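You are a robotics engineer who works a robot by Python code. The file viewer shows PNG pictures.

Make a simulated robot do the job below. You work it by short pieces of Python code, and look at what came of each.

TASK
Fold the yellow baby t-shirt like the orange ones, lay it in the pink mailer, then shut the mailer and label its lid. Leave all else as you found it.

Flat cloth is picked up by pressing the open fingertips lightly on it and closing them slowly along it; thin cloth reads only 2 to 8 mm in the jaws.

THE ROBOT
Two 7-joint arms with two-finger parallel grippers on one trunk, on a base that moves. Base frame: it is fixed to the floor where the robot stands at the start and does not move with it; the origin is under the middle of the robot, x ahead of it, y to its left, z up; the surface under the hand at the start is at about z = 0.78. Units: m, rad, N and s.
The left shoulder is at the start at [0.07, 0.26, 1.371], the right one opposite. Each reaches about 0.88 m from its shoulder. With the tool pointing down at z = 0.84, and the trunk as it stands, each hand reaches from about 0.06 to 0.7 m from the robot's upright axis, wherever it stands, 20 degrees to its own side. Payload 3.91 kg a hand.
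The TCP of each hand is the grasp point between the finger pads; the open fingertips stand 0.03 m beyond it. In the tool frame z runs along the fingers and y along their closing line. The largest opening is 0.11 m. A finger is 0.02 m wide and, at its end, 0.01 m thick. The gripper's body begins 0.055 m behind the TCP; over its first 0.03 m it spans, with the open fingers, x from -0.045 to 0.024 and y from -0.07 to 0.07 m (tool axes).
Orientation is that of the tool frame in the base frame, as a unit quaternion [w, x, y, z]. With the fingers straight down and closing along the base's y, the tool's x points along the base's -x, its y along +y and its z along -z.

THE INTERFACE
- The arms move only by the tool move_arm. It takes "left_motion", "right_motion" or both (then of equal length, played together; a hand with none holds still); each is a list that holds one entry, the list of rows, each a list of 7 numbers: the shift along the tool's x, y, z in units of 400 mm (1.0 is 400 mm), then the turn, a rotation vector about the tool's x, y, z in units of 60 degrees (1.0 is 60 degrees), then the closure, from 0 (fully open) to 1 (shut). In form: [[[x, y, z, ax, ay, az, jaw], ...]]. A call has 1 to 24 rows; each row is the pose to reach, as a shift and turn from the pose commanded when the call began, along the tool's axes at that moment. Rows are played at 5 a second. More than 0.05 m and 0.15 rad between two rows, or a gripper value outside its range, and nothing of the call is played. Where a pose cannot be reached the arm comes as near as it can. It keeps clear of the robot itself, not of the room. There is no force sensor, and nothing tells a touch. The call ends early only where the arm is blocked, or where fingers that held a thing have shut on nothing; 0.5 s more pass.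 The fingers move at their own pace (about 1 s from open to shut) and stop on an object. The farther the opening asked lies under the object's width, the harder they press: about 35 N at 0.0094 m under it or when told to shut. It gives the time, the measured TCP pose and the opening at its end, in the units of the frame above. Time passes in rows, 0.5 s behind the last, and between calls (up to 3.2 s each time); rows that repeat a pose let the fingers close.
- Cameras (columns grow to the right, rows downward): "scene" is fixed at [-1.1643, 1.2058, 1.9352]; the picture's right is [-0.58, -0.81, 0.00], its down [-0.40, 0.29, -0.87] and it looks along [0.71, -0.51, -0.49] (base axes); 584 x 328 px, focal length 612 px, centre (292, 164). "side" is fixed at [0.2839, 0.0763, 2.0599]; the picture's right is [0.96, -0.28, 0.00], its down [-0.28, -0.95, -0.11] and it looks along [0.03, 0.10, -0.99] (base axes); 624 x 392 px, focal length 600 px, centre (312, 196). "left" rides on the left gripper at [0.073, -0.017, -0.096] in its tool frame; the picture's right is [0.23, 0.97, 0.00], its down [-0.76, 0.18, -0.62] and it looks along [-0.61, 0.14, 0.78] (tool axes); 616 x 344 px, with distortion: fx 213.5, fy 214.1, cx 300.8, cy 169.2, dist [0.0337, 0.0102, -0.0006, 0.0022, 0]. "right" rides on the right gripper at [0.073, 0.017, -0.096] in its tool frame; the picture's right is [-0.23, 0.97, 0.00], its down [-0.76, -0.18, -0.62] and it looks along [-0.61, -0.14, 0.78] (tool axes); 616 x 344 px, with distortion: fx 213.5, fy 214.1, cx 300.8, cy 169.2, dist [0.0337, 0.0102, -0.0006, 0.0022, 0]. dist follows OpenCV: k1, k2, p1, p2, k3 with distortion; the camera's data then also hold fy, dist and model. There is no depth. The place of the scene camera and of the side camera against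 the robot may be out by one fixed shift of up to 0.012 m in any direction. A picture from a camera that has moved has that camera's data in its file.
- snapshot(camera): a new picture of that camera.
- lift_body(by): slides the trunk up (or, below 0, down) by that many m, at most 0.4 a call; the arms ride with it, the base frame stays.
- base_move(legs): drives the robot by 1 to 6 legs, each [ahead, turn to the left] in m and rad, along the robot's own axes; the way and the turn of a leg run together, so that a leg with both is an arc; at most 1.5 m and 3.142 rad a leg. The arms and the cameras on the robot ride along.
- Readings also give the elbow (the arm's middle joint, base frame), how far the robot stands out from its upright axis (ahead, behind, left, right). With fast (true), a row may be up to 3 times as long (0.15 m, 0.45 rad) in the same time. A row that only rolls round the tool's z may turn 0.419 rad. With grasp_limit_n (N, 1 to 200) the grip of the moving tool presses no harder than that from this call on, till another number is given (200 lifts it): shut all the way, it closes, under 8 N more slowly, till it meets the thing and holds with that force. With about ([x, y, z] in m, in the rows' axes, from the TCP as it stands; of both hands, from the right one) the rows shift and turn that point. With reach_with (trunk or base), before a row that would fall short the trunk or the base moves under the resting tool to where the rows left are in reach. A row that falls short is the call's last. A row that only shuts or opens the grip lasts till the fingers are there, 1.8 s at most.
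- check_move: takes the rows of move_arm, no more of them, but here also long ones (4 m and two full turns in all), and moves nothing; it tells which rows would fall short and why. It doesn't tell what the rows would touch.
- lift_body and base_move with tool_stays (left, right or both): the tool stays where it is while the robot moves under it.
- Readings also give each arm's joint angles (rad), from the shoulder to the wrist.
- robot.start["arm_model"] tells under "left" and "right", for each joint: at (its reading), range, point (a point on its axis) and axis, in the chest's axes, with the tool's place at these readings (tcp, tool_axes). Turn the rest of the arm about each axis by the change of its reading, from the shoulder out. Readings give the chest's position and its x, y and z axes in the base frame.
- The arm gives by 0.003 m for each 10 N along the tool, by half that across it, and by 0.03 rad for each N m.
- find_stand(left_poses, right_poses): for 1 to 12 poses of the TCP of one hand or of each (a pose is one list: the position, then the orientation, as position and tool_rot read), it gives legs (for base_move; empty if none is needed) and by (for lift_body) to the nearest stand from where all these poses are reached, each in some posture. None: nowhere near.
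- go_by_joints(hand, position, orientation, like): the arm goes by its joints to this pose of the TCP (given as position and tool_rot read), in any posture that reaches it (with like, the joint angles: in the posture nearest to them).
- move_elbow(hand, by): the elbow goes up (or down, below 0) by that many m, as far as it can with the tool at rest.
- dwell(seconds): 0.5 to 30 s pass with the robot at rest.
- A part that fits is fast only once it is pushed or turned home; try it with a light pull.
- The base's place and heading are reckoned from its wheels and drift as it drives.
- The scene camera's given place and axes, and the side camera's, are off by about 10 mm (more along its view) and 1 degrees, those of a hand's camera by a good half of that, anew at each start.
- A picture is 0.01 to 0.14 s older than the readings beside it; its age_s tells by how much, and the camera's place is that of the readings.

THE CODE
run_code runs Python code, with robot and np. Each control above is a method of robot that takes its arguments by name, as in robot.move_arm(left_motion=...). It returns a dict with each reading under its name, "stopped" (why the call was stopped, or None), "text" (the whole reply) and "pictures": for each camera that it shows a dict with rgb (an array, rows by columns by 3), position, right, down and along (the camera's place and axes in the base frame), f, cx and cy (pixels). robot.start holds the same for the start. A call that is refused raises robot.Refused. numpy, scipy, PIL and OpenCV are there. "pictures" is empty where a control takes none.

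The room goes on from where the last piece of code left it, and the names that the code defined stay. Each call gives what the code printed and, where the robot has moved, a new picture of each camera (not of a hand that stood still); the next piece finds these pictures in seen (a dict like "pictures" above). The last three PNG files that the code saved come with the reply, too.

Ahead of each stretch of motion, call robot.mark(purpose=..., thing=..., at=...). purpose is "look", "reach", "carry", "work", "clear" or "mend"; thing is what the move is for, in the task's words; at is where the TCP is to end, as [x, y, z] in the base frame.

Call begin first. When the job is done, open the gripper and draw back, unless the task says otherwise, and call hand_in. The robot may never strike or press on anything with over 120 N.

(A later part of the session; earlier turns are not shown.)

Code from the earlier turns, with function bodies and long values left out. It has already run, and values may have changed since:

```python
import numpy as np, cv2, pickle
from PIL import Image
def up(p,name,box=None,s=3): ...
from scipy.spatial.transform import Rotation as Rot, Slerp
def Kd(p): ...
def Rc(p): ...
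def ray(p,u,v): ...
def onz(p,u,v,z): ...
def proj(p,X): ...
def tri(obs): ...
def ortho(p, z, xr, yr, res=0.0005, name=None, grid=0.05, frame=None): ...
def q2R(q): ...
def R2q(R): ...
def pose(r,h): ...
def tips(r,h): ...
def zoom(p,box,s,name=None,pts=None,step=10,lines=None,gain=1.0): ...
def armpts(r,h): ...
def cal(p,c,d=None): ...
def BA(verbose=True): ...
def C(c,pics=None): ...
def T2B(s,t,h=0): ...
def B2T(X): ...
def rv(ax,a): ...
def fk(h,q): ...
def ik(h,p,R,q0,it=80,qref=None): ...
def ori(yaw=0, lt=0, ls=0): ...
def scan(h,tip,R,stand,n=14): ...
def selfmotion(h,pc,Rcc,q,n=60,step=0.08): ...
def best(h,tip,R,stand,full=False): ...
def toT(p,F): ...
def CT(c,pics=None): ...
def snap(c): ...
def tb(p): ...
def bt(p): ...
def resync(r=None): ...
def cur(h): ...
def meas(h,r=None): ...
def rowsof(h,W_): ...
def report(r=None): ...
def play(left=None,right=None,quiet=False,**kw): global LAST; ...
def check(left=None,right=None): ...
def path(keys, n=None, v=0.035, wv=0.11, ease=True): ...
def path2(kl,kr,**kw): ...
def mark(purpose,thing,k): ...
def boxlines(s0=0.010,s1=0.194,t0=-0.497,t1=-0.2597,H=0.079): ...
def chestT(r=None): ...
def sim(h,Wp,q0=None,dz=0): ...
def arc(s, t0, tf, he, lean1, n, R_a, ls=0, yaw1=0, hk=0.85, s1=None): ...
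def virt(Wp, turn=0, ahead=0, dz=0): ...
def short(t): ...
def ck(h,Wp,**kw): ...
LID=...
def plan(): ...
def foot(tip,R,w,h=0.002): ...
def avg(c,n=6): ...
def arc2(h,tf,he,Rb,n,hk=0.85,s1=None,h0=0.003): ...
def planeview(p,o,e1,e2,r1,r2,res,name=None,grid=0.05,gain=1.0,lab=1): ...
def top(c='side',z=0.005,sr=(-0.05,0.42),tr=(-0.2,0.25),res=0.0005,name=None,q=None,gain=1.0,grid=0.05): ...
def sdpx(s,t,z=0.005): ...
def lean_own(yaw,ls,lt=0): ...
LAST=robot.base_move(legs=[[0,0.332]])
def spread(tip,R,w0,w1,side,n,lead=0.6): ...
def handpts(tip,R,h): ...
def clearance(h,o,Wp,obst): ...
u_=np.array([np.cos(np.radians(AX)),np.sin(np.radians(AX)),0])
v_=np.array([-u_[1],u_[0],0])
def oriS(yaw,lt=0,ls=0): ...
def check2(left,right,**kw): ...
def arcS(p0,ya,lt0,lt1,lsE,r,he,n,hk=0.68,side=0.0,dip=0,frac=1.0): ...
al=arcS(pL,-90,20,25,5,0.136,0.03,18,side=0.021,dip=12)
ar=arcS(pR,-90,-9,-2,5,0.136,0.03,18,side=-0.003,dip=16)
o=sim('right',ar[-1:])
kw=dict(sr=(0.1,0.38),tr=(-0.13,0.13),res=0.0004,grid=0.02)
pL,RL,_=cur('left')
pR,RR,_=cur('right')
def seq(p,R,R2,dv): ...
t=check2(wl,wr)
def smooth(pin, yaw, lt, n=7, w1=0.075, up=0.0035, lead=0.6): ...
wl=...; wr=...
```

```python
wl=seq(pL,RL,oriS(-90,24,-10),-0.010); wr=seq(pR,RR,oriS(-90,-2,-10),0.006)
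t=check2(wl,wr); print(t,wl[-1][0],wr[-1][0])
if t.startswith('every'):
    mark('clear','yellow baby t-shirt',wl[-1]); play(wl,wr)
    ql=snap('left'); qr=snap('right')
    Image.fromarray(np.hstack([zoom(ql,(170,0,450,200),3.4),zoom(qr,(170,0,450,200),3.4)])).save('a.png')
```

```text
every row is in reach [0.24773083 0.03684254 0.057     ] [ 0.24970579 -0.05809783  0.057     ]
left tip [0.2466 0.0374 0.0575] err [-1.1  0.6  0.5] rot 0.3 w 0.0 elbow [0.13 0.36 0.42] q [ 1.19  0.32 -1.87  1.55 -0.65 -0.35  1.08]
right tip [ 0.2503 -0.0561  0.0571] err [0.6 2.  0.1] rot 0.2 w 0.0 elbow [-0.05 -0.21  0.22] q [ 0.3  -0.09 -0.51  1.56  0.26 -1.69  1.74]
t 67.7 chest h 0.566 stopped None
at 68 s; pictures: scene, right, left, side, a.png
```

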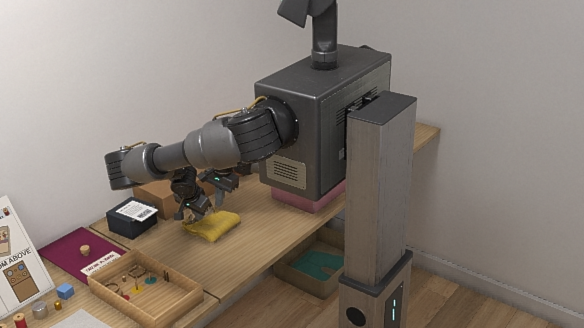

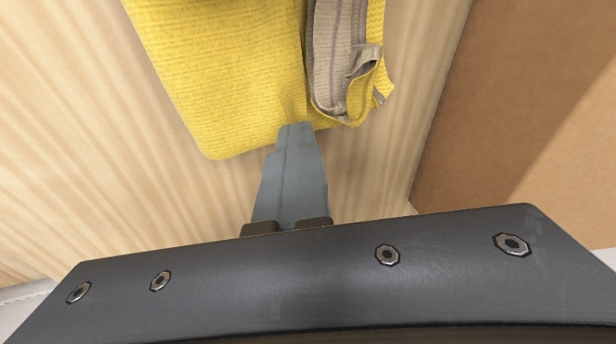

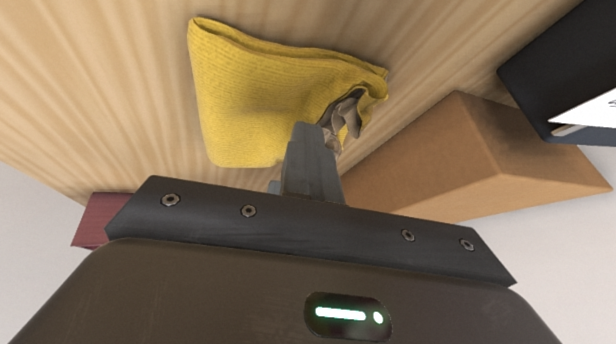

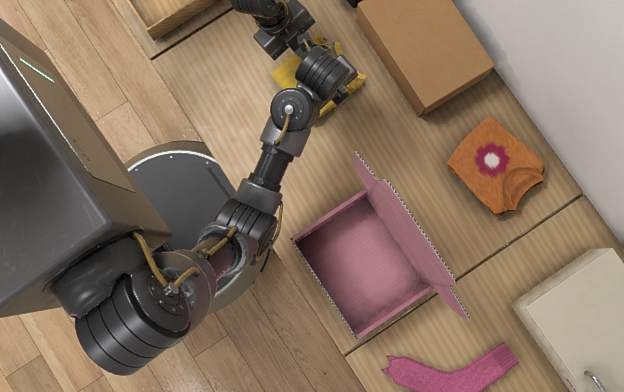

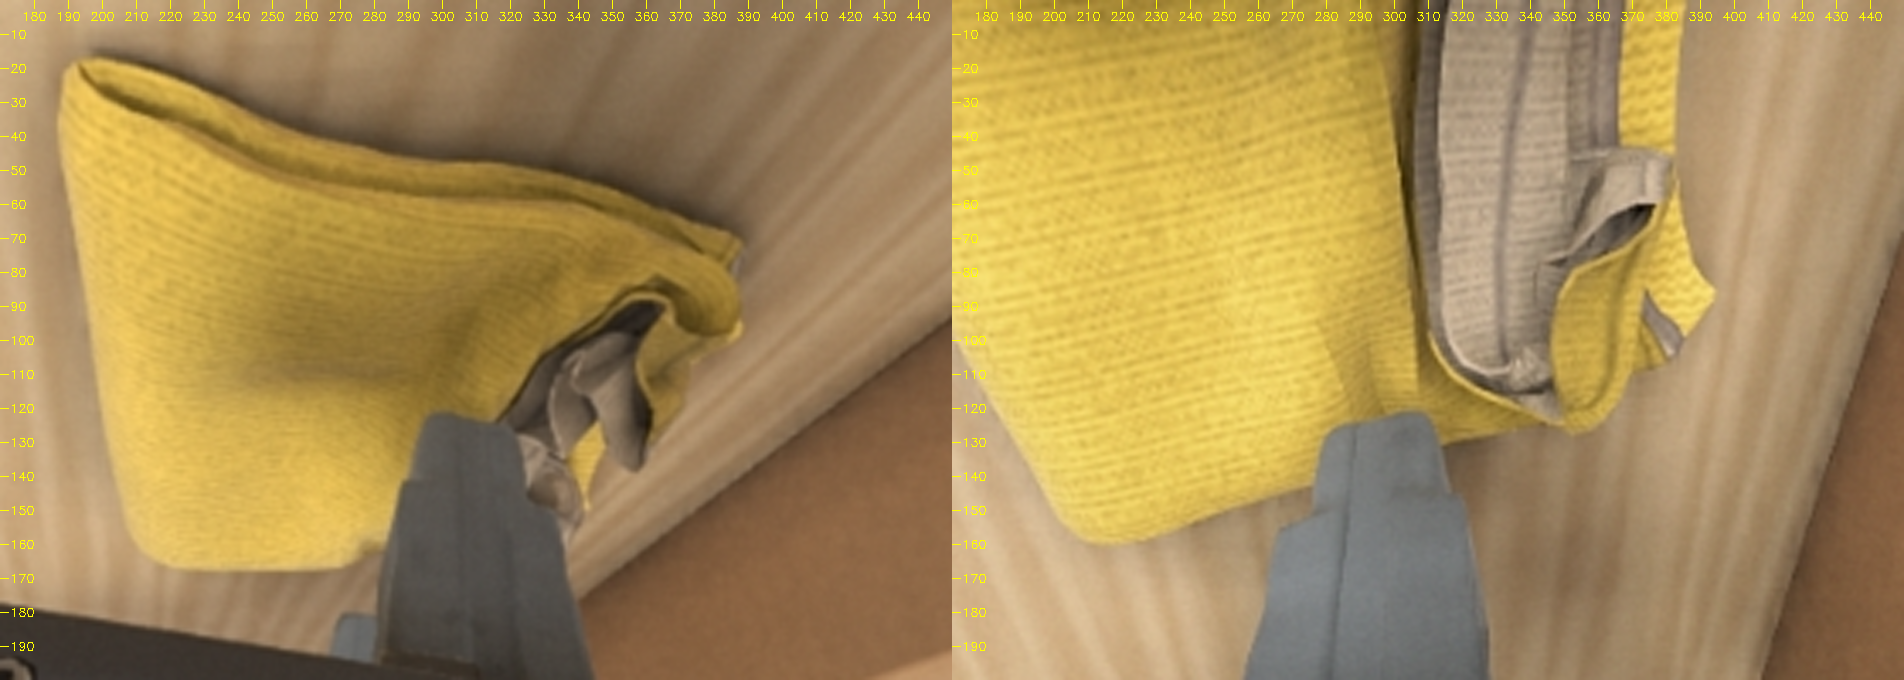

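```python
pinL=np.array([0.243,0.032,0.0135]); pinR=np.array([0.246,-0.052,0.0098])
sl=smooth(pinL,-90,24); sr=smooth(pinR,-90,-2)
wl=path([cur('left'),sl[0]],n=4); wr=path([cur('right'),sr[0]],n=4)
t=check2(wl+sl[1:],wr+sr[1:]); print(t)
if t.startswith('every'):
    mark('work','yellow baby t-shirt',wl[-1]); play(wl,wr)
    Image.fromarray(np.hstack([zoom(snap('left'),(170,0,450,200),3.4),zoom(snap('right'),(170,0,450,200),3.4)])).save('a.png')
```

```text
every row is in reach
left tip [0.246  0.0326 0.0162] err [-1.9  0.   1.6] rot 0.3 w 0.0 elbow [0.12 0.35 0.4 ] q [ 1.12  0.28 -1.92  1.44 -0.54 -0.36  1.  ]
right tip [ 0.2508 -0.0495  0.0123] err [-0.   1.9  1.5] rot 0.3 w 0.0 elbow [-0.07 -0.2   0.21] q [ 0.26 -0.11 -0.5   1.44  0.26 -1.51  1.73]
t 68.9 chest h 0.567 stopped None
at 69 s; pictures: scene, right, left, side, a.png
```

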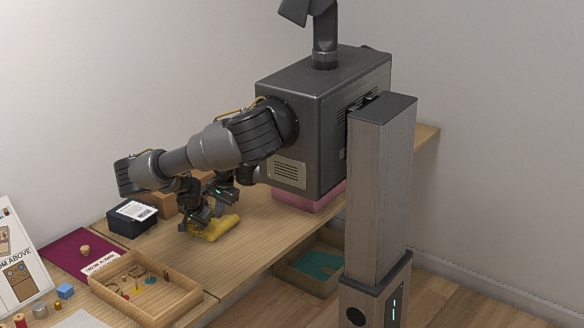

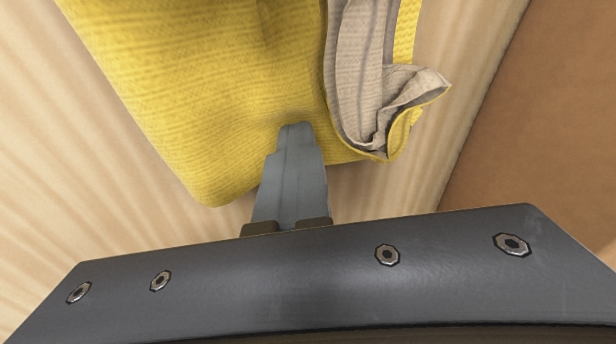

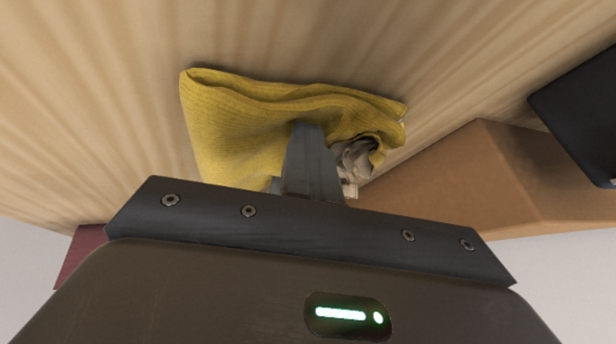

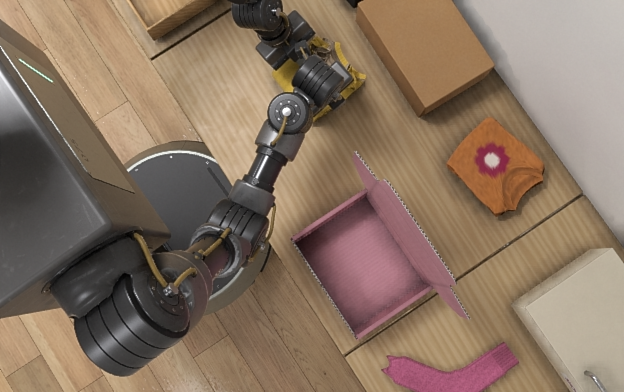

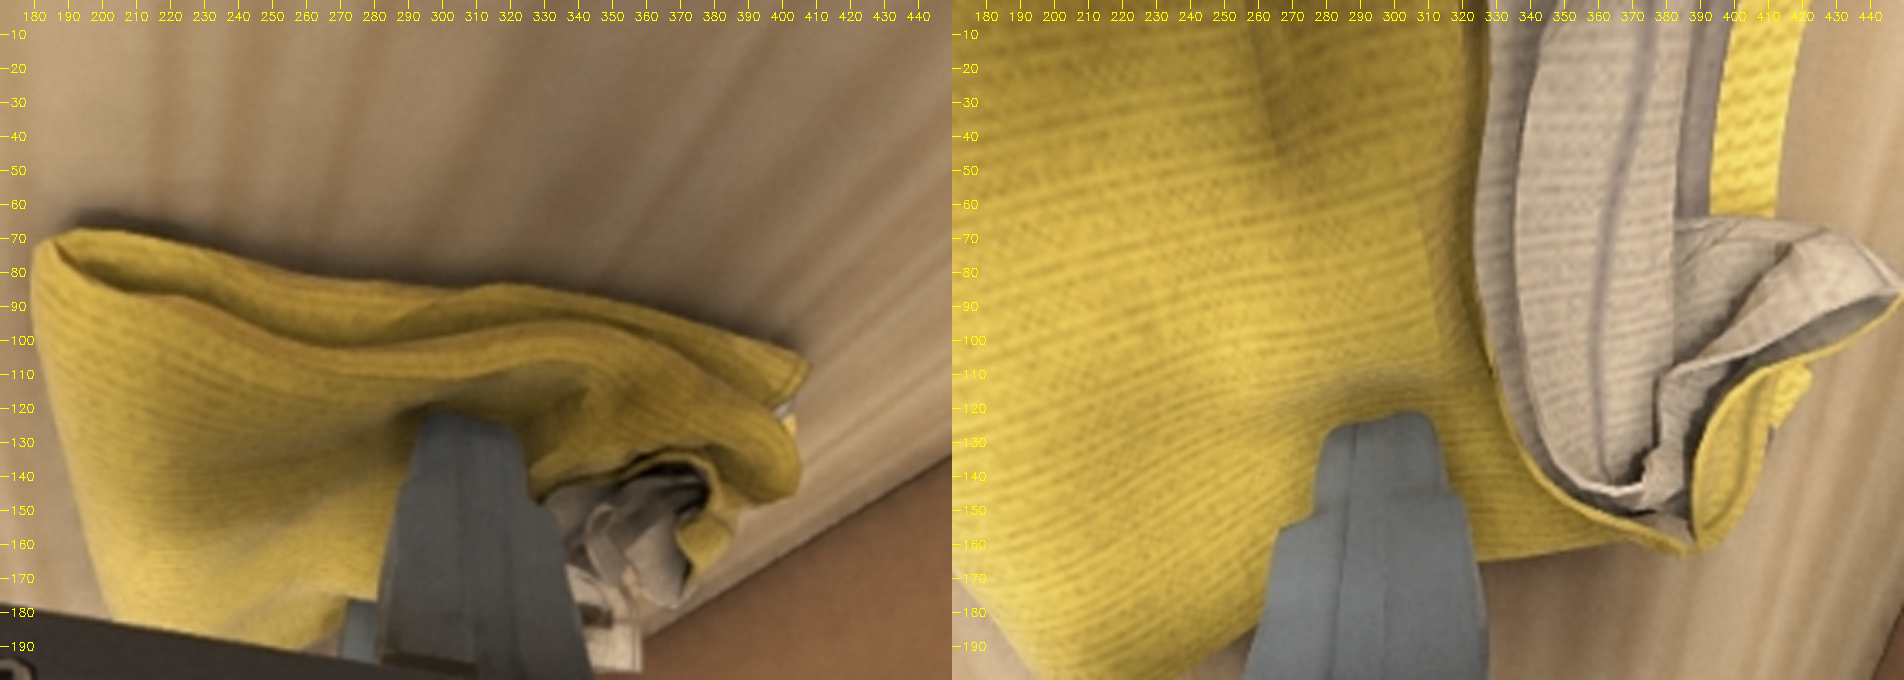

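```python
wl=sl[1:]+[(sl[-1][0]+[0,0,d],sl[-1][1],sl[-1][2]) for d in(0.014,0.036)]; wr=sr[1:]+[(sr[-1][0]+[0,0,d],sr[-1][1],sr[-1][2]) for d in(0.014,0.036)]
t=check2(wl,wr); print(t)
if t.startswith('every'):
    mark('work','yellow baby t-shirt',sl[-1]); play(wl,wr)
    ql=snap('left'); qr=snap('right')
    Image.fromarray(np.hstack([zoom(ql,(120,0,430,200),3),zoom(qr,(120,0,430,200),3)])).save('a.png')
```

```text
every row is in reach
left tip [0.2848 0.0377 0.0516] err [-0.4  0.5  0.4] rot 0.4 w 0.0748 elbow [0.14 0.33 0.43] q [ 1.23  0.24 -1.87  1.27 -0.7  -0.05  1.06]
right tip [ 0.2888 -0.0455  0.047 ] err [ 0.6  1.3 -0.5] rot 0.1 w 0.0752 elbow [-0.01 -0.18  0.25] q [ 0.45 -0.19 -0.34  1.25  0.05 -1.69  1.82]
t 72.2 chest h 0.566 stopped None
at 72 s; pictures: scene, right, left, side, a.png
```

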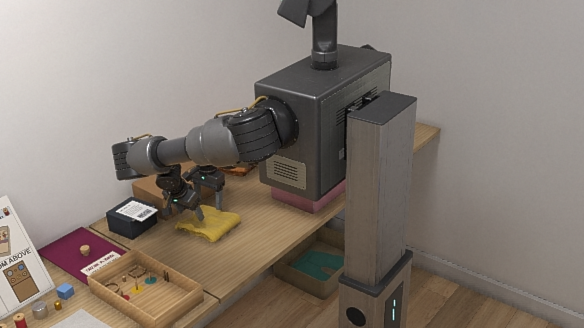

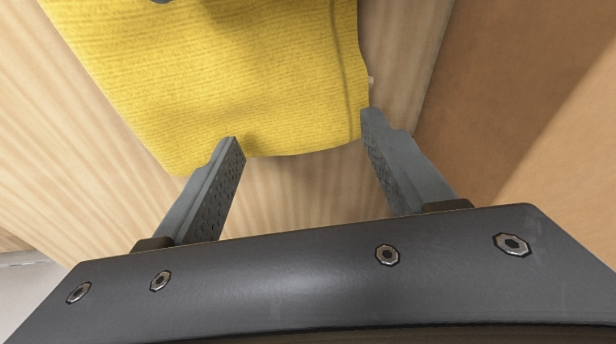

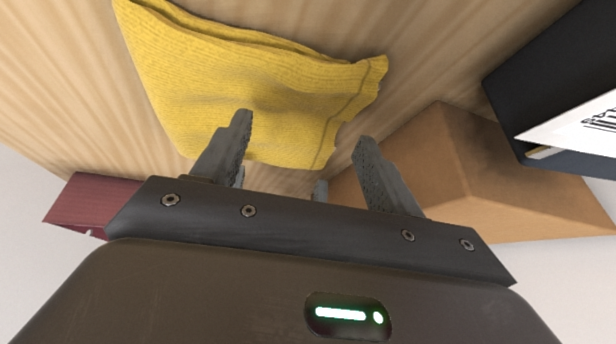

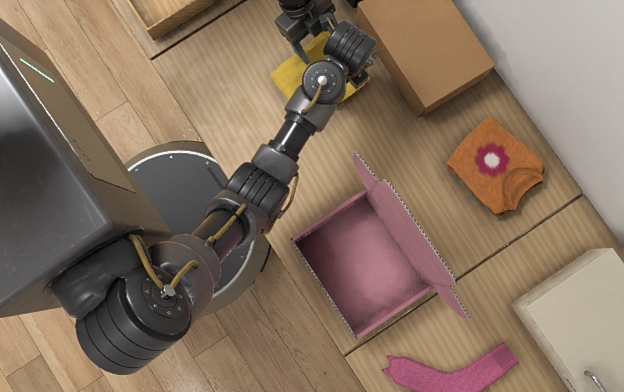

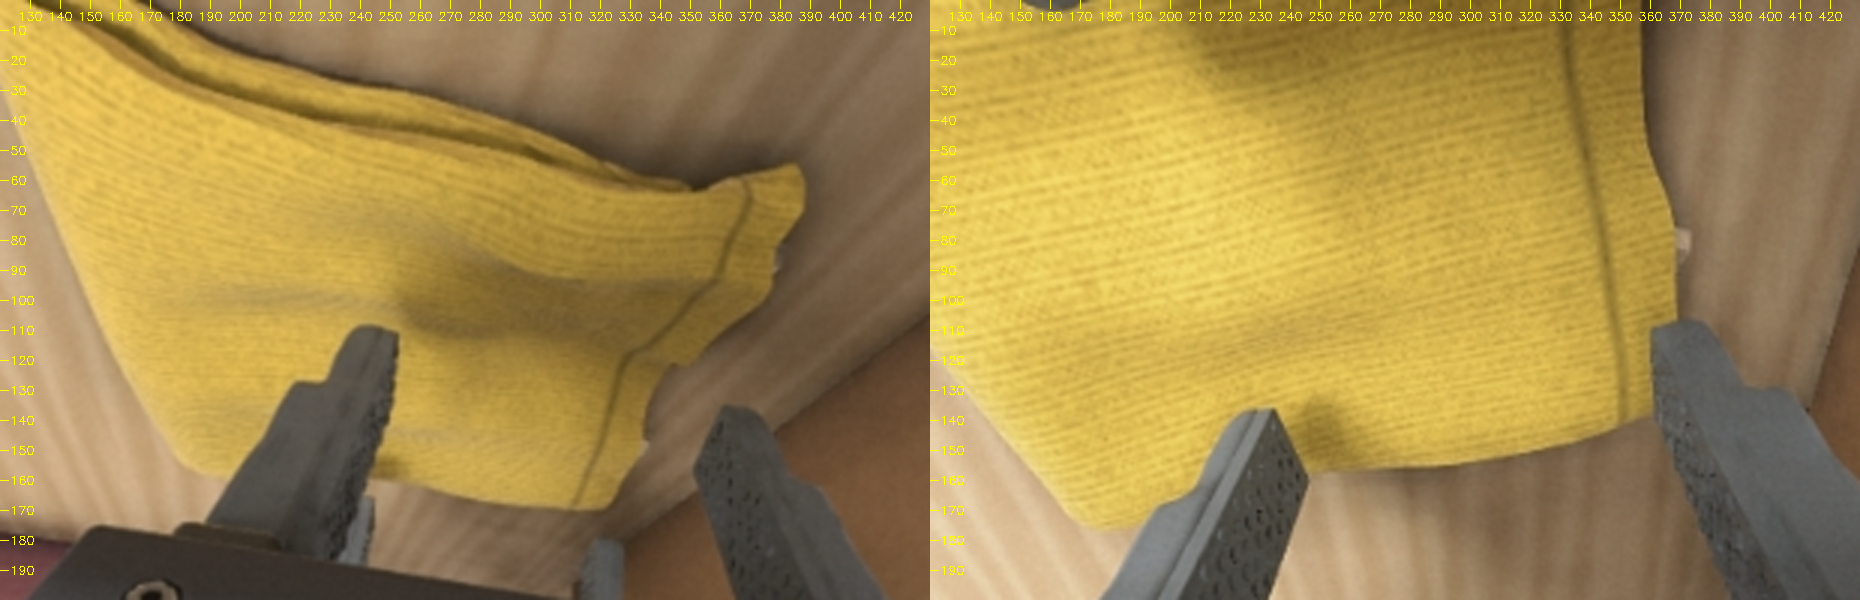

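```python
kw=dict(sr=(0.12,0.38),tr=(-0.12,0.12),res=0.0005,grid=0.02)
qs=avg('side',3); qc=avg('scene',4)
Image.fromarray(np.hstack([top(q=qs,z=0.012,**kw),top(q=qc,z=0.012,**kw),top(q=ql,z=0.012,**kw),top(q=qr,z=0.012,**kw)])).save('a.png')
zoom(qc,(165,190,255,250),14,'b.png',gain=1.2);
```

```text
at 72 s; pictures: a.png, b.png
```

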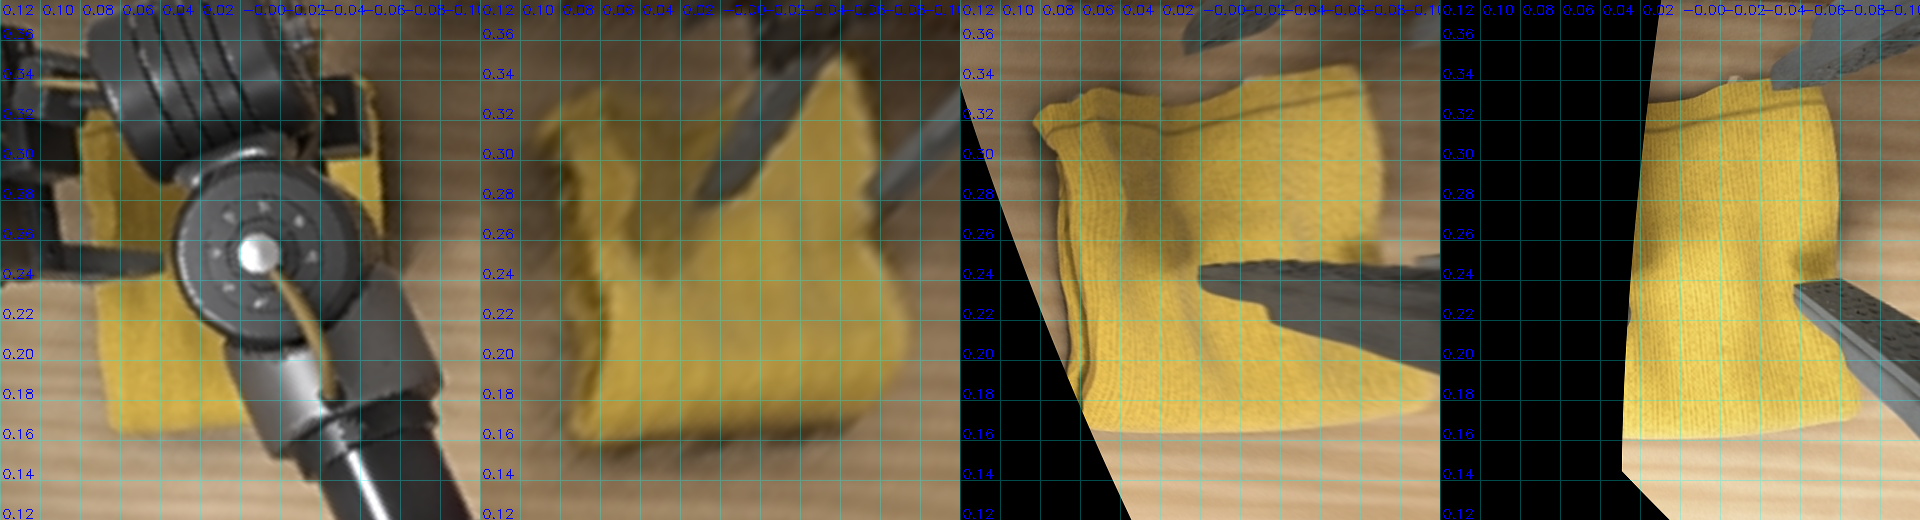

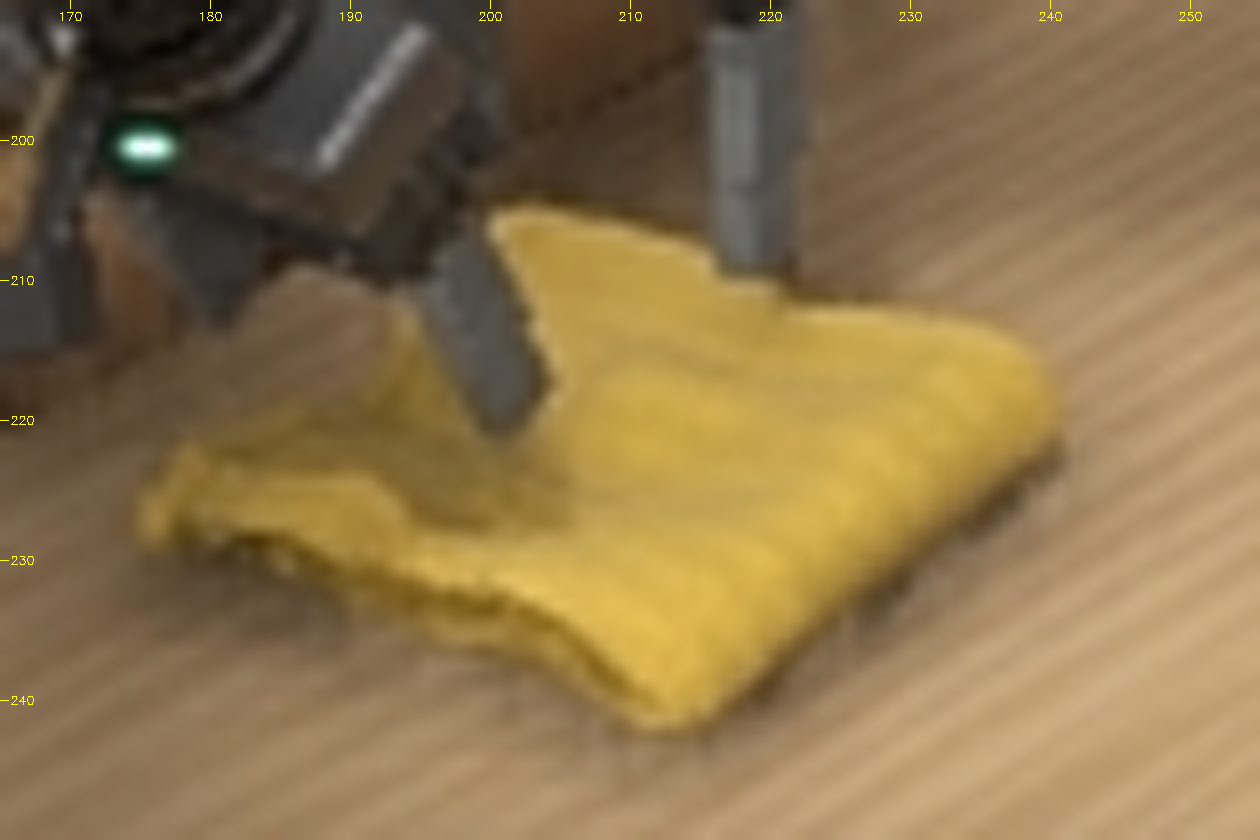

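```python
AX=5.0; u_=np.array([np.cos(np.radians(AX)),np.sin(np.radians(AX)),0]); v_=np.array([-u_[1],u_[0],0])
E=np.array([0.168,-0.003,0])
pick=[(E+u_*0.006+[0,0,0.045],oriS(-90,0,-11),0.06),(E+u_*0.006+[0,0,0.006],oriS(-90,0,-11),0.06),(E+u_*0.025+[0,0,0.008],oriS(-90,0,-30),0.0),
      (E+u_*0.06+[0,0,0.09],oriS(-90,0,-30),0),(E+u_*0.05+[0,0,0.18],oriS(-90,0,-28),0)]
for turn in (0,-33):
 for dz in (0,0.08):
  for lt,ls in ((0,0),(-15,0),(15,0),(0,-8)):
    Wp=[((0.16,-0.12,0.25),ori(-55,0,-18),0),((0.11,-0.26,0.265),ori(-20,lt/2,-8),0),((0.10,-0.40,0.26),ori(0,lt,ls),0),((0.10,-0.468,0.17),ori(0,lt,ls),0),((0.10,-0.39,0.09),ori(0,max(lt,5),ls),0),((0.10,-0.312,0.02),ori(0,15,ls),0)]
    W2=pick+virt(Wp,turn=turn,dz=dz)
    print(turn,dz,lt,ls,ck('right',W2)[:110])
```

```text
0 0 0 0 row 1, 2, 6, 7, 8, 9, 10, 11 (row 1: the arm would meet the robot's body; short by 0.095 m and 0.122 rad; anot
0 0 -15 0 row 1, 2, 6, 7, 8, 9, 10, 11 (row 1: the arm would meet the robot's body; short by 0.095 m and 0.122 rad; anot
0 0 15 0 row 1, 2, 6, 7, 8, 9, 10, 11 (row 1: the arm would meet the robot's body; short by 0.095 m and 0.122 rad; anot
0 0 0 -8 row 1, 2, 6, 7, 8, 9, 10, 11 (row 1: the arm would meet the robot's body; short by 0.095 m and 0.122 rad; anot
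0 0.08 0 0 row 1, 2, 6, 7, 8, 9, 10, 11 (row 1: the arm would meet the robot's body; short by 0.095 m and 0.122 rad; anot
0 0.08 -15 0 row 1, 2, 6, 7, 8, 9, 10, 11 (row 1: the arm would meet the robot's body; short by 0.095 m and 0.122 rad; anot
0 0.08 15 0 row 1, 2, 6, 7, 8, 9, 10, 11 (row 1: the arm would meet the robot's body; short by 0.095 m and 0.122 rad; anot
0 0.08 0 -8 row 1, 2, 6, 7, 8, 9, 10, 11 (row 1: the arm would meet the robot's body; short by 0.095 m and 0.122 rad; anot
-33 0 0 0 row 1, 2, 6, 7, 8, 9, 10, 11 (row 1: the arm would meet the robot's body; short by 0.095 m and 0.122 rad; anot
-33 0 -15 0 row 1, 2, 6, 7, 8, 9, 10, 11 (row 1: the arm would meet the robot's body; short by 0.095 m and 0.122 rad; anot
-33 0 15 0 row 1, 2, 6, 7, 8, 9, 10, 11 (row 1: the arm would meet the robot's body; short by 0.095 m and 0.122 rad; anot
-33 0 0 -8 row 1, 2, 6, 7, 8, 9, 10, 11 (row 1: the arm would meet the robot's body; short by 0.095 m and 0.122 rad; anot
-33 0.08 0 0 row 1, 2, 6, 7, 8, 9, 10, 11 (row 1: the arm would meet the robot's body; short by 0.095 m and 0.122 rad; anot
-33 0.08 -15 0 row 1, 2, 6, 7, 8, 9, 10, 11 (row 1: the arm would meet the robot's body; short by 0.095 m and 0.122 rad; anot
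-33 0.08 15 0 row 1, 2, 6, 7, 8, 9, 10 (row 1: the arm would meet the robot's body; short by 0.095 m and 0.122 rad; another 
-33 0.08 0 -8 row 1, 2, 6, 7, 8, 9, 10, 11 (row 1: the arm would meet the robot's body; short by 0.095 m and 0.122 rad; anot
at 72 s; pictures: scene, side
```

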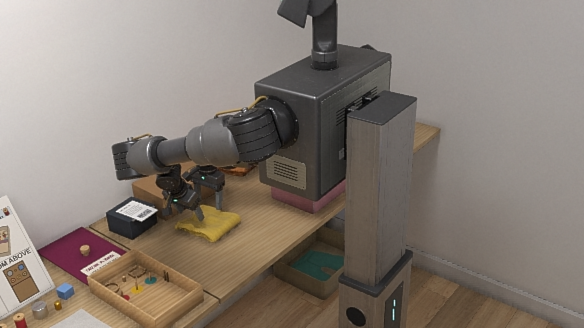

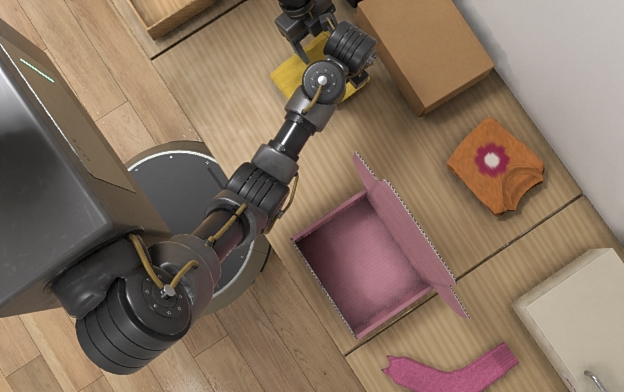

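```python
def manifold(h,tip,R,turn=0,dz=0,seeds=None):
    c,Rch=chestT(); c0=np.array([c[0],c[1],0]); Rz=Rot.from_rotvec([0,0,np.radians(turn)]).as_matrix(); Rch=Rz@Rch; c=c+[0,0,dz]
    pc=Rch.T@(np.array(tip)-0.03*R[:,2]-c); Rcc=Rch.T@R; out=[]
    for q0 in (seeds or [LAST[h+'_joint angles'],[1.1,0.4,-1.9,1.5,-0.8,-0.4,2.0],[1.1,0.4,-1.9,1.5,-0.8,-0.4,-1.5],[0.4,0,-0.6,1.6,0.3,-1.7,0.5]]):
        q,e=ik(h,pc,Rcc,np.array(q0,float),it=60)
        if e<1e-3 and not any(np.abs(Q-q).max(1).min()<0.15 for Q in out): out.append(selfmotion(h,pc,Rcc,q,step=0.1,n=70))
    res=[]
    for Q in out:
        Q=Q[np.argsort(Q[:,2])]; res.append([(q,fk(h,q)[2]@Rch.T+c) for q in Q])
    return res
def showman(h,tip,R,**kw):
    for M in manifold(h,tip,R,**kw):
        print('  branch',len(M))
        for k in np.unique(np.linspace(0,len(M)-1,4).round().astype(int)):
            q,p=M[k]; seg=np.vstack([np.linspace(p[2],p[3],8),np.linspace(p[3],p[4],10),p[5:7]])
            print('    ',q.round(2),'elbow',p[3].round(2),'lid %.2f'%(np.linalg.norm(LID[None]-seg[:,None],axis=2).min()-0.052))
print('pinch'); showman('right',pick[1][0],pick[1][1])
print('top'); showman('right',(0.17,-0.05,0.25),oriS(-90,0,-25))
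for turn in (0,-33):
    print(turn,'over box'); showman('right',(0.10,-0.40,0.26),ori(0),turn=turn)
    print(turn,'touch'); showman('right',(0.10,-0.468,0.16),ori(0),turn=turn)
    print(turn,'end'); showman('right',(0.10,-0.312,0.02),ori(0,15),turn=turn)
```

```text
pinch
  branch 33
     [ 0.26 -0.11 -0.94  1.44  1.08 -1.57  1.39] elbow [-0.08 -0.19  0.21] lid 0.15
     [ 0.27 -0.2  -0.89  1.36  1.39 -1.51  1.03] elbow [-0.08 -0.16  0.22] lid 0.15
     [ 0.22 -0.03 -0.74  1.55 -0.06 -1.59  2.32] elbow [-0.09 -0.23  0.2 ] lid 0.13
     [ 0.27 -0.07 -0.57  1.48 -0.9  -1.58  3.  ] elbow [-0.06 -0.22  0.21] lid 0.08
  branch 23
     [ 1.42 -0.25 -2.54  1.51 -0.67 -0.28 -1.4 ] elbow [ 0.16 -0.14  0.49] lid 0.15
     [ 1.22 -0.05 -2.11  1.46 -1.   -0.48 -1.68] elbow [ 0.16 -0.21  0.42] lid 0.07
     [ 0.93  0.06 -1.59  1.39 -1.29 -0.79 -1.98] elbow [ 0.12 -0.25  0.34] lid 0.03
     [ 0.68  0.04 -1.13  1.34 -1.46 -1.11 -2.24] elbow [ 0.06 -0.24  0.28] lid 0.05
top
  branch 14
     [ 2.22 -0.4  -2.56  2.26 -0.52 -0.42 -0.88] elbow [ 0.09 -0.09  0.75] lid 0.19
     [ 2.08 -0.24 -2.38  2.25 -0.81 -0.43 -0.9 ] elbow [ 0.13 -0.14  0.72] lid 0.19
     [ 1.89 -0.09 -2.14  2.25 -1.17 -0.45 -0.91] elbow [ 0.17 -0.19  0.67] lid 0.19
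     [ 1.72 -0.   -1.93  2.24 -1.45 -0.46 -0.92] elbow [ 0.19 -0.22  0.61] lid 0.19
0 over box
  branch 11
     [ 2.23  1.06 -2.55  2.35 -1.08 -0.04  2.73] elbow [-0.   -0.58  0.67] lid 0.08
     [ 2.1   1.13 -2.33  2.35 -1.22 -0.04  2.73] elbow [-0.01 -0.59  0.64] lid 0.08
     [ 1.89  1.19 -2.03  2.35 -1.37 -0.03  2.74] elbow [-0.01 -0.6   0.6 ] lid 0.08
     [ 1.72  1.21 -1.81  2.35 -1.47 -0.03  2.74] elbow [-0.02 -0.6   0.58] lid 0.08
0 touch
  branch 21
     [ 1.93  1.21 -2.54  2.08 -0.95 -0.18  2.35] elbow [-0.03 -0.61  0.59] lid 0.04
     [ 1.56  1.31 -2.01  2.07 -1.17 -0.22  2.32] elbow [-0.05 -0.62  0.55] lid 0.04
     [ 1.19  1.33 -1.55  2.06 -1.3  -0.24  2.3 ] elbow [-0.06 -0.62  0.52] lid 0.04
     [ 0.77  1.3  -1.01  2.05 -1.46 -0.27  2.29] elbow [-0.08 -0.62  0.49] lid 0.04
0 end
  branch 37
     [ 0.32  0.61 -1.2   1.87  1.34 -1.99 -0.18] elbow [-0.07 -0.45  0.26] lid 0.04
     [-0.02  0.43 -0.55  1.94  0.49 -1.88  0.12] elbow [-0.16 -0.41  0.22] lid 0.04
     [-0.11  0.13 -0.01  1.94 -0.46 -1.88  0.5 ] elbow [-0.2  -0.31  0.19] lid 0.04
     [ 0.04 -0.21  0.53  1.87 -1.39 -2.01  0.83] elbow [-0.15 -0.2   0.19] lid 0.04
  branch 6
     [ 1.23  0.56 -2.14  1.89 -1.21 -0.56  3.  ] elbow [ 0.13 -0.43  0.44] lid 0.00
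     [ 1.15  0.6  -2.    1.88 -1.31 -0.59  2.97] elbow [ 0.11 -0.44  0.42] lid 0.00
     [ 1.11  0.61 -1.93  1.87 -1.36 -0.61  2.96] elbow [ 0.1  -0.45  0.41] lid 0.00
     [ 1.02  0.64 -1.79  1.86 -1.45 -0.65  2.93] elbow [ 0.09 -0.45  0.39] lid 0.00
-33 over box
  branch 15
     [ 2.08  0.1  -2.55  1.82 -0.59  0.31  2.64] elbow [-0.06 -0.46  0.73] lid 0.08
     [ 1.95  0.24 -2.26  1.79 -0.92  0.24  2.53] elbow [-0.07 -0.5   0.69] lid 0.08
     [ 1.81  0.32 -2.01  1.76 -1.17  0.16  2.45] elbow [-0.08 -0.53  0.64] lid 0.08
     [ 1.62  0.36 -1.69  1.72 -1.46  0.03  2.38] elbow [-0.08 -0.54  0.58] lid 0.08
-33 touch
  branch 15
     [ 1.81  0.23 -2.53  1.59 -0.67  0.21  2.38] elbow [-0.06 -0.51  0.63] lid 0.04
     [ 1.68  0.35 -2.22  1.55 -0.96  0.11  2.23] elbow [-0.08 -0.54  0.59] lid 0.04
     [ 1.55  0.41 -1.95  1.51 -1.18  0.    2.13] elbow [-0.1  -0.56  0.55] lid 0.04
     [ 1.37  0.44 -1.61  1.45 -1.42 -0.16  2.03] elbow [-0.11 -0.56  0.5 ] lid 0.04
-33 end
  branch 38
     [ 0.55 -0.04 -1.29  1.23  1.45 -1.88 -0.81] elbow [-0.14 -0.33  0.25] lid 0.04
     [ 0.41  0.03 -0.99  1.44  0.54 -1.78 -0.15] elbow [-0.19 -0.34  0.22] lid 0.04
     [ 0.33 -0.04 -0.62  1.45 -0.49 -1.78  0.54] elbow [-0.2  -0.31  0.22] lid 0.04
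     [ 0.39 -0.18 -0.32  1.25 -1.4  -1.87  1.2 ] elbow [-0.16 -0.29  0.24] lid 0.04
  branch 14
     [ 1.44 -0.25 -2.52  1.39 -0.89 -0.08  2.75] elbow [ 0.02 -0.35  0.49] lid 0.04
     [ 1.34 -0.14 -2.28  1.34 -1.09 -0.22  2.6 ] elbow [ 0.   -0.38  0.46] lid 0.03
     [ 1.19 -0.05 -1.97  1.28 -1.31 -0.43  2.44] elbow [-0.02 -0.4   0.42] lid 0.02
     [ 1.07 -0.   -1.72  1.22 -1.46 -0.63  2.33] elbow [-0.04 -0.41  0.38] lid 0.01
at 72 s; pictures: none, as the robot has not moved
```

```python
def virt(Wp,turn=0,ahead=0,dz=0,stand=None):
    c,Rch=chestT(); c0=np.array([c[0],c[1],0]); hd=np.degrees(np.arctan2(Rch[1,0],Rch[0,0]))
    c1=c0
    if stand is not None: c1=np.array([stand[0],stand[1],0]); turn=stand[2]-hd
    Rz=Rot.from_rotvec([0,0,np.radians(turn)]).as_matrix()
    return [(Rz.T@(np.array(t)-c1)+c0-[0,0,dz],Rz.T@R,w) for t,R,w in Wp]
def scoop(F,w,lam,yaw=-90,lt=0):
    # pose whose far pad edge is at F, leaning back by lam
    R=oriS(yaw,lt,-lam); return (np.array(F)-R[:,1]*w/2,R,w)
F=E+u_*0.032+[0,0,0.009]
hov=scoop(F+[0,0,0.035],0.048,7)
pick=[hov,scoop(F,0.048,7),scoop(F,0.012,25),(E+u_*0.06+[0,0,0.08],oriS(-90,0,-20),0),(E+u_*0.07+[0,0,0.17],oriS(-90,0,-8),0),((0.20,0.02,0.24),ori(-55,5,-3),0),((0.165,0.05,0.265),ori(0,10,0),0)]
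print(ck('left',pick))
for s in (-0.30,-0.34,-0.38):
  for lt0,lt1 in ((12,15),(20,18),(5,10)):
    Wp=[((0.10,-0.40,0.25),ori(0,lt0),0),((0.10,-0.468,0.17),ori(0,lt0),0),((0.10,-0.39,0.09),ori(0,lt1),0),((0.10,-0.312,0.02),ori(0,lt1),0)]
    V=virt(Wp,stand=(s,-0.378,0)); o=sim('left',pick+V)[-4:]
    c,Rch=chestT(); c0=np.array([c[0],c[1],0]); Rz=Rot.from_rotvec([0,0,-np.arctan2(Rch[1,0],Rch[0,0])]).as_matrix()
    o=[(q,e,(p-c0)@Rz.T+[s,-0.378,0],m) for q,e,p,m in o]
    print(s,lt0,lt1,ck('left',pick+V)[:100],clearance('left',o,Wp,LID).round(3).T.tolist(),o[-1][0].round(2))
```

```text
row 5, 6, 7 (row 5: the arm would meet the other arm; short by 0.087 m and 0.192 rad; another posture of the arm reaches the 
-0.3 12 15 row 5, 6, 7, 8, 9, 10 (row 5: the arm would meet the other arm; short by 0.087 m and 0.192 rad; anot [[0.02, 0.019, 0.012, 0.027], [0.048, 0.048, 0.048, 0.048]] [ 0.83  0.38 -1.41  1.67 -1.19 -0.57  2.59]
-0.3 20 18 row 5, 6, 7, 8, 9, 10 (row 5: the arm would meet the other arm; short by 0.087 m and 0.192 rad; anot [[0.026, 0.032, 0.009, 0.03], [0.048, 0.048, 0.048, 0.048]] [ 0.78  0.41 -1.34  1.67 -1.16 -0.56  2.52]
-0.3 5 10 row 5, 6, 7, 8, 9, 10 (row 5: the arm would meet the other arm; short by 0.087 m and 0.192 rad; anot [[0.02, 0.009, 0.016, 0.008], [0.049, 0.048, 0.048, 0.048]] [ 0.89  0.32 -1.47  1.64 -1.27 -0.59  2.71]
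-0.34 12 15 row 5, 6, 7, 8, 9, 10 (row 5: the arm would meet the other arm; short by 0.087 m and 0.192 rad; anot [[0.041, 0.036, 0.02, 0.032], [0.048, 0.048, 0.048, 0.048]] [ 0.93  0.35 -1.5   1.54 -1.11 -0.45  2.54]
-0.34 20 18 row 5, 6, 7, 8, 9, 10 (row 5: the arm would meet the other arm; short by 0.087 m and 0.192 rad; anot [[0.046, 0.041, 0.015, 0.038], [0.048, 0.048, 0.048, 0.048]] [ 0.86  0.38 -1.38  1.54 -1.12 -0.47  2.45]
-0.34 5 10 row 5, 6, 7, 8, 9, 10 (row 5: the arm would meet the other arm; short by 0.087 m and 0.192 rad; anot [[0.038, 0.028, 0.024, 0.016], [0.049, 0.048, 0.048, 0.048]] [ 0.99  0.29 -1.57  1.51 -1.17 -0.47  2.64]
-0.38 12 15 row 5, 6, 7, 8, 9, 10 (row 5: the arm would meet the other arm; short by 0.087 m and 0.192 rad; anot [[0.061, 0.041, 0.031, 0.037], [0.048, 0.048, 0.048, 0.048]] [ 1.06  0.31 -1.65  1.4  -1.   -0.29  2.53]
-0.38 20 18 row 5, 6, 7, 8, 9, 10 (row 5: the arm would meet the other arm; short by 0.087 m and 0.192 rad; anot [[0.067, 0.041, 0.025, 0.041], [0.048, 0.048, 0.048, 0.048]] [ 0.97  0.34 -1.5   1.4  -1.04 -0.33  2.42]
-0.38 5 10 row 5, 6, 7, 8, 9, 10 (row 5: the arm would meet the other arm; short by 0.087 m and 0.192 rad; anot [[0.058, 0.041, 0.034, 0.024], [0.049, 0.048, 0.048, 0.048]] [ 1.08  0.25 -1.68  1.37 -1.08 -0.33  2.59]
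at 72 s; pictures: scene, side
```

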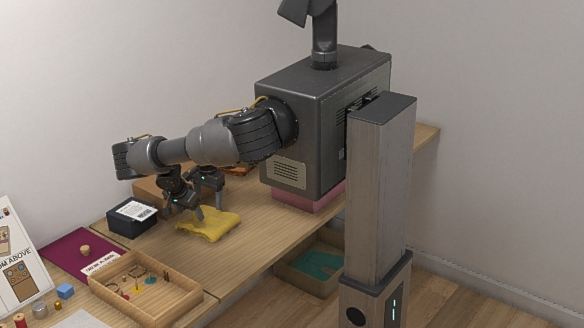

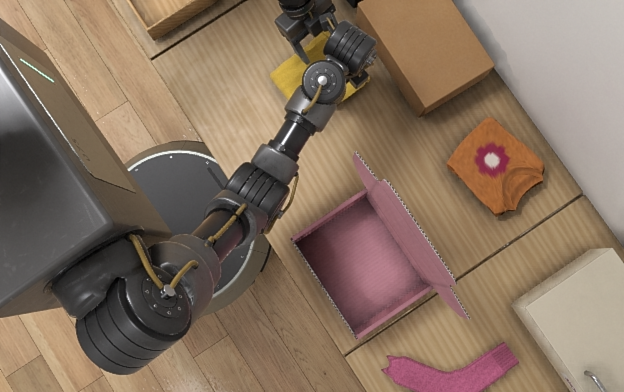

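```python
ok=False
for mid,Rm in (((0.17,-0.09,0.095),ori(-60,0,-14)),((0.19,-0.10,0.09),ori(-45,3,-10)),((0.2,-0.08,0.08),ori(-70,5,-8))):
    kr=[cur('right'),(mid,Rm,0.05),((0.03,-0.17,0.135),ori(-10,0,-28),0.03)]
    kl=[cur('left'),((0.24,0.03,0.06),oriS(-90,17,-5),0.06),hov]
    wl,wr=path2(kl,kr,v=0.04,wv=0.135)
    t=check2(wl,wr); print(len(wl),t[:200])
    if t.startswith('every'): ok=True; break
if ok:
    print(clearance('right',sim('right',wr),wr,LID).min(0))
    mark('reach','yellow baby t-shirt',hov); play(wl,wr)
    ql=snap('left'); qs=avg('side',2)
    zoom(ql,(150,0,500,230),4,'b.png',lines=foot(*scoop(F,0.048,7),0.01))
    Image.fromarray(np.hstack([top(q=qs,z=0.012,**kw),top(q=ql,z=0.012,**kw),top(q=snap('right'),z=0.012,**kw)])).save('a.png')
```

```text
13 every row is in reach
[0.0560568  0.07335036]
left tip [ 0.1757 -0.0019  0.0415] err [-0.4  0.4  0.4] rot 0.1 w 0.0484 elbow [0.15 0.21 0.43] q [ 1.24 -0.08 -1.96  1.43 -1.16 -0.4   1.57]
right tip [ 0.0309 -0.169   0.1345] err [ 0.9  1.  -0.5] rot 0.3 w 0.0312 elbow [-0.13 -0.46  0.25] q [ 0.12  0.63 -1.09  2.51 -0.3  -1.82  1.68]
t 75.2 chest h 0.566 stopped None
at 75 s; pictures: scene, right, left, side, b.png, a.png
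```

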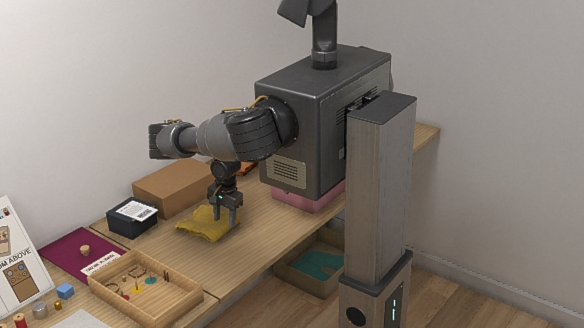

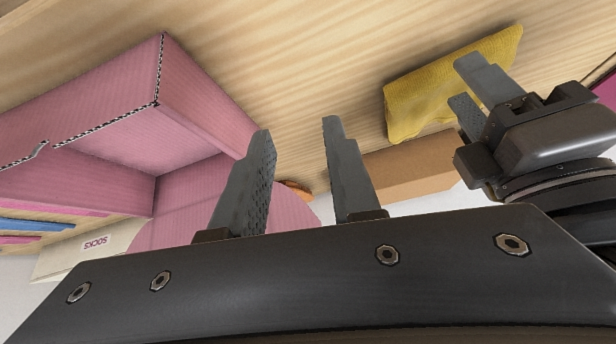

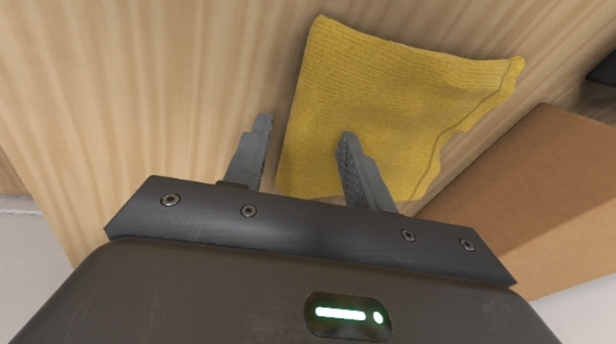

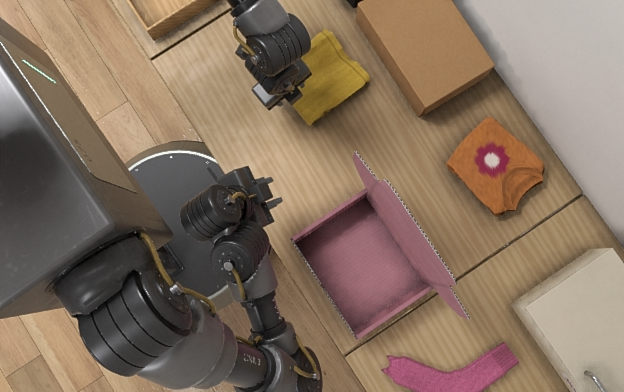

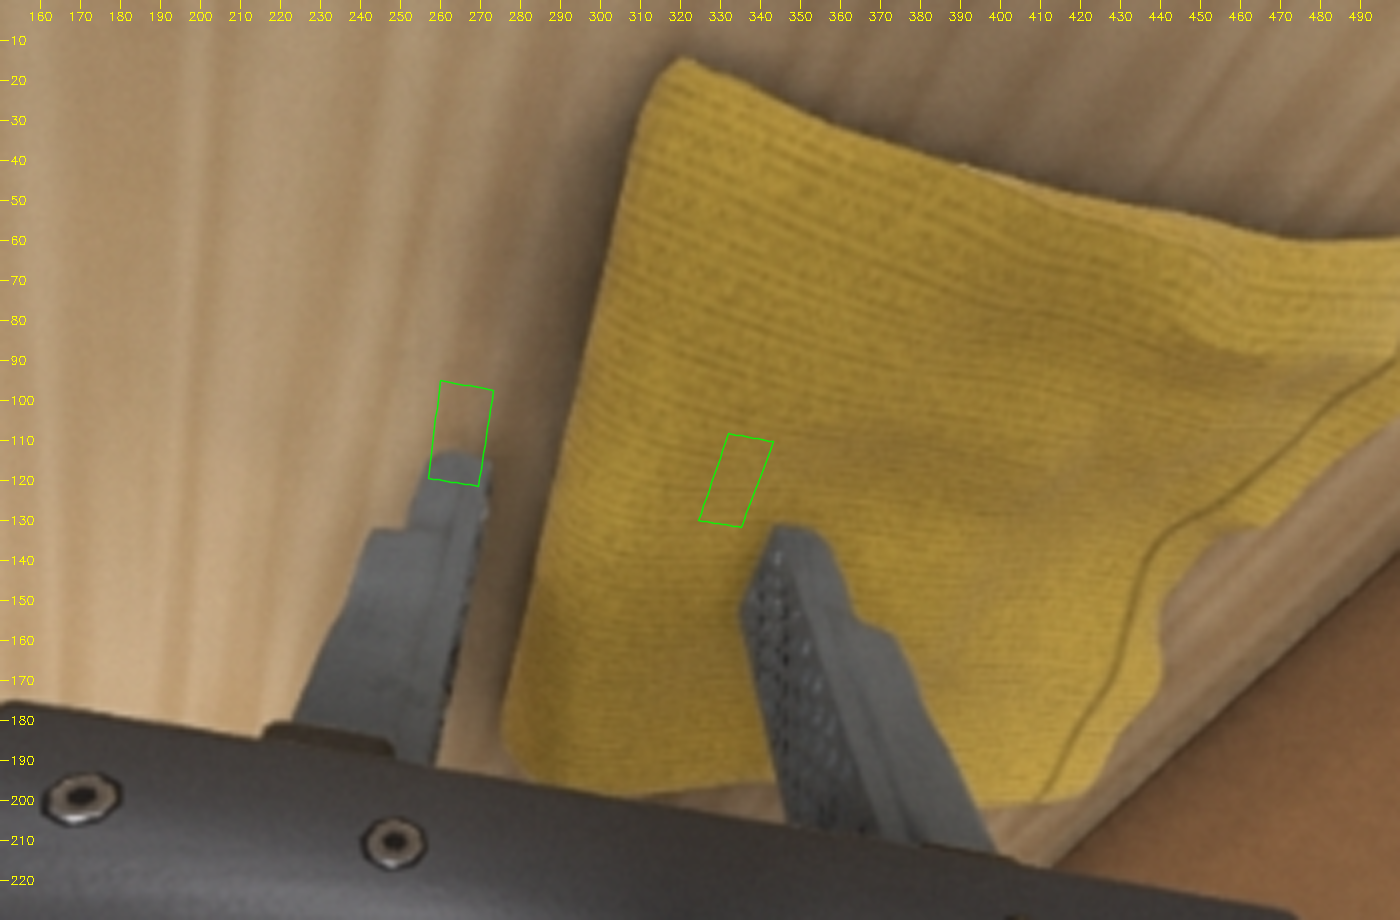

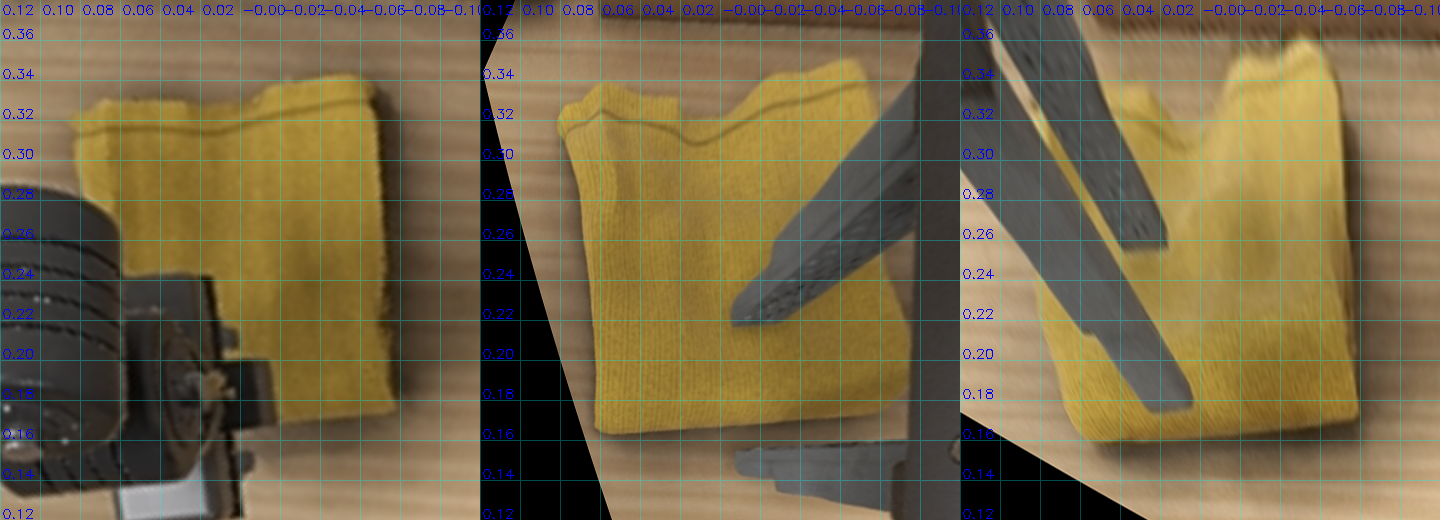

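```python
F=E+u_*0.033+[0,0,0.0075]
k=scoop(F,0.048,6)
mark('reach','yellow baby t-shirt',k); play(left=path([cur('left'),k],n=4))
Image.fromarray(np.hstack([zoom(snap('left'),(220,40,420,200),4.5),zoom(snap('right'),(360,0,560,160),4.5)])).save('a.png')
```

```text
left tip [ 0.1764 -0.0018  0.0064] err [-0.7  0.4  1.5] rot 0.2 w 0.0484 elbow [0.13 0.2  0.41] q [ 1.17 -0.09 -2.    1.3  -1.09 -0.39  1.46]
right tip [ 0.0295 -0.1682  0.1345] err [-0.5  1.8 -0.5] rot 0.2 w 0.0312 elbow [-0.13 -0.46  0.25] q [ 0.12  0.63 -1.09  2.51 -0.29 -1.82  1.68]
t 76.7 chest h 0.566 stopped None
at 77 s; pictures: scene, left, side, a.png
```

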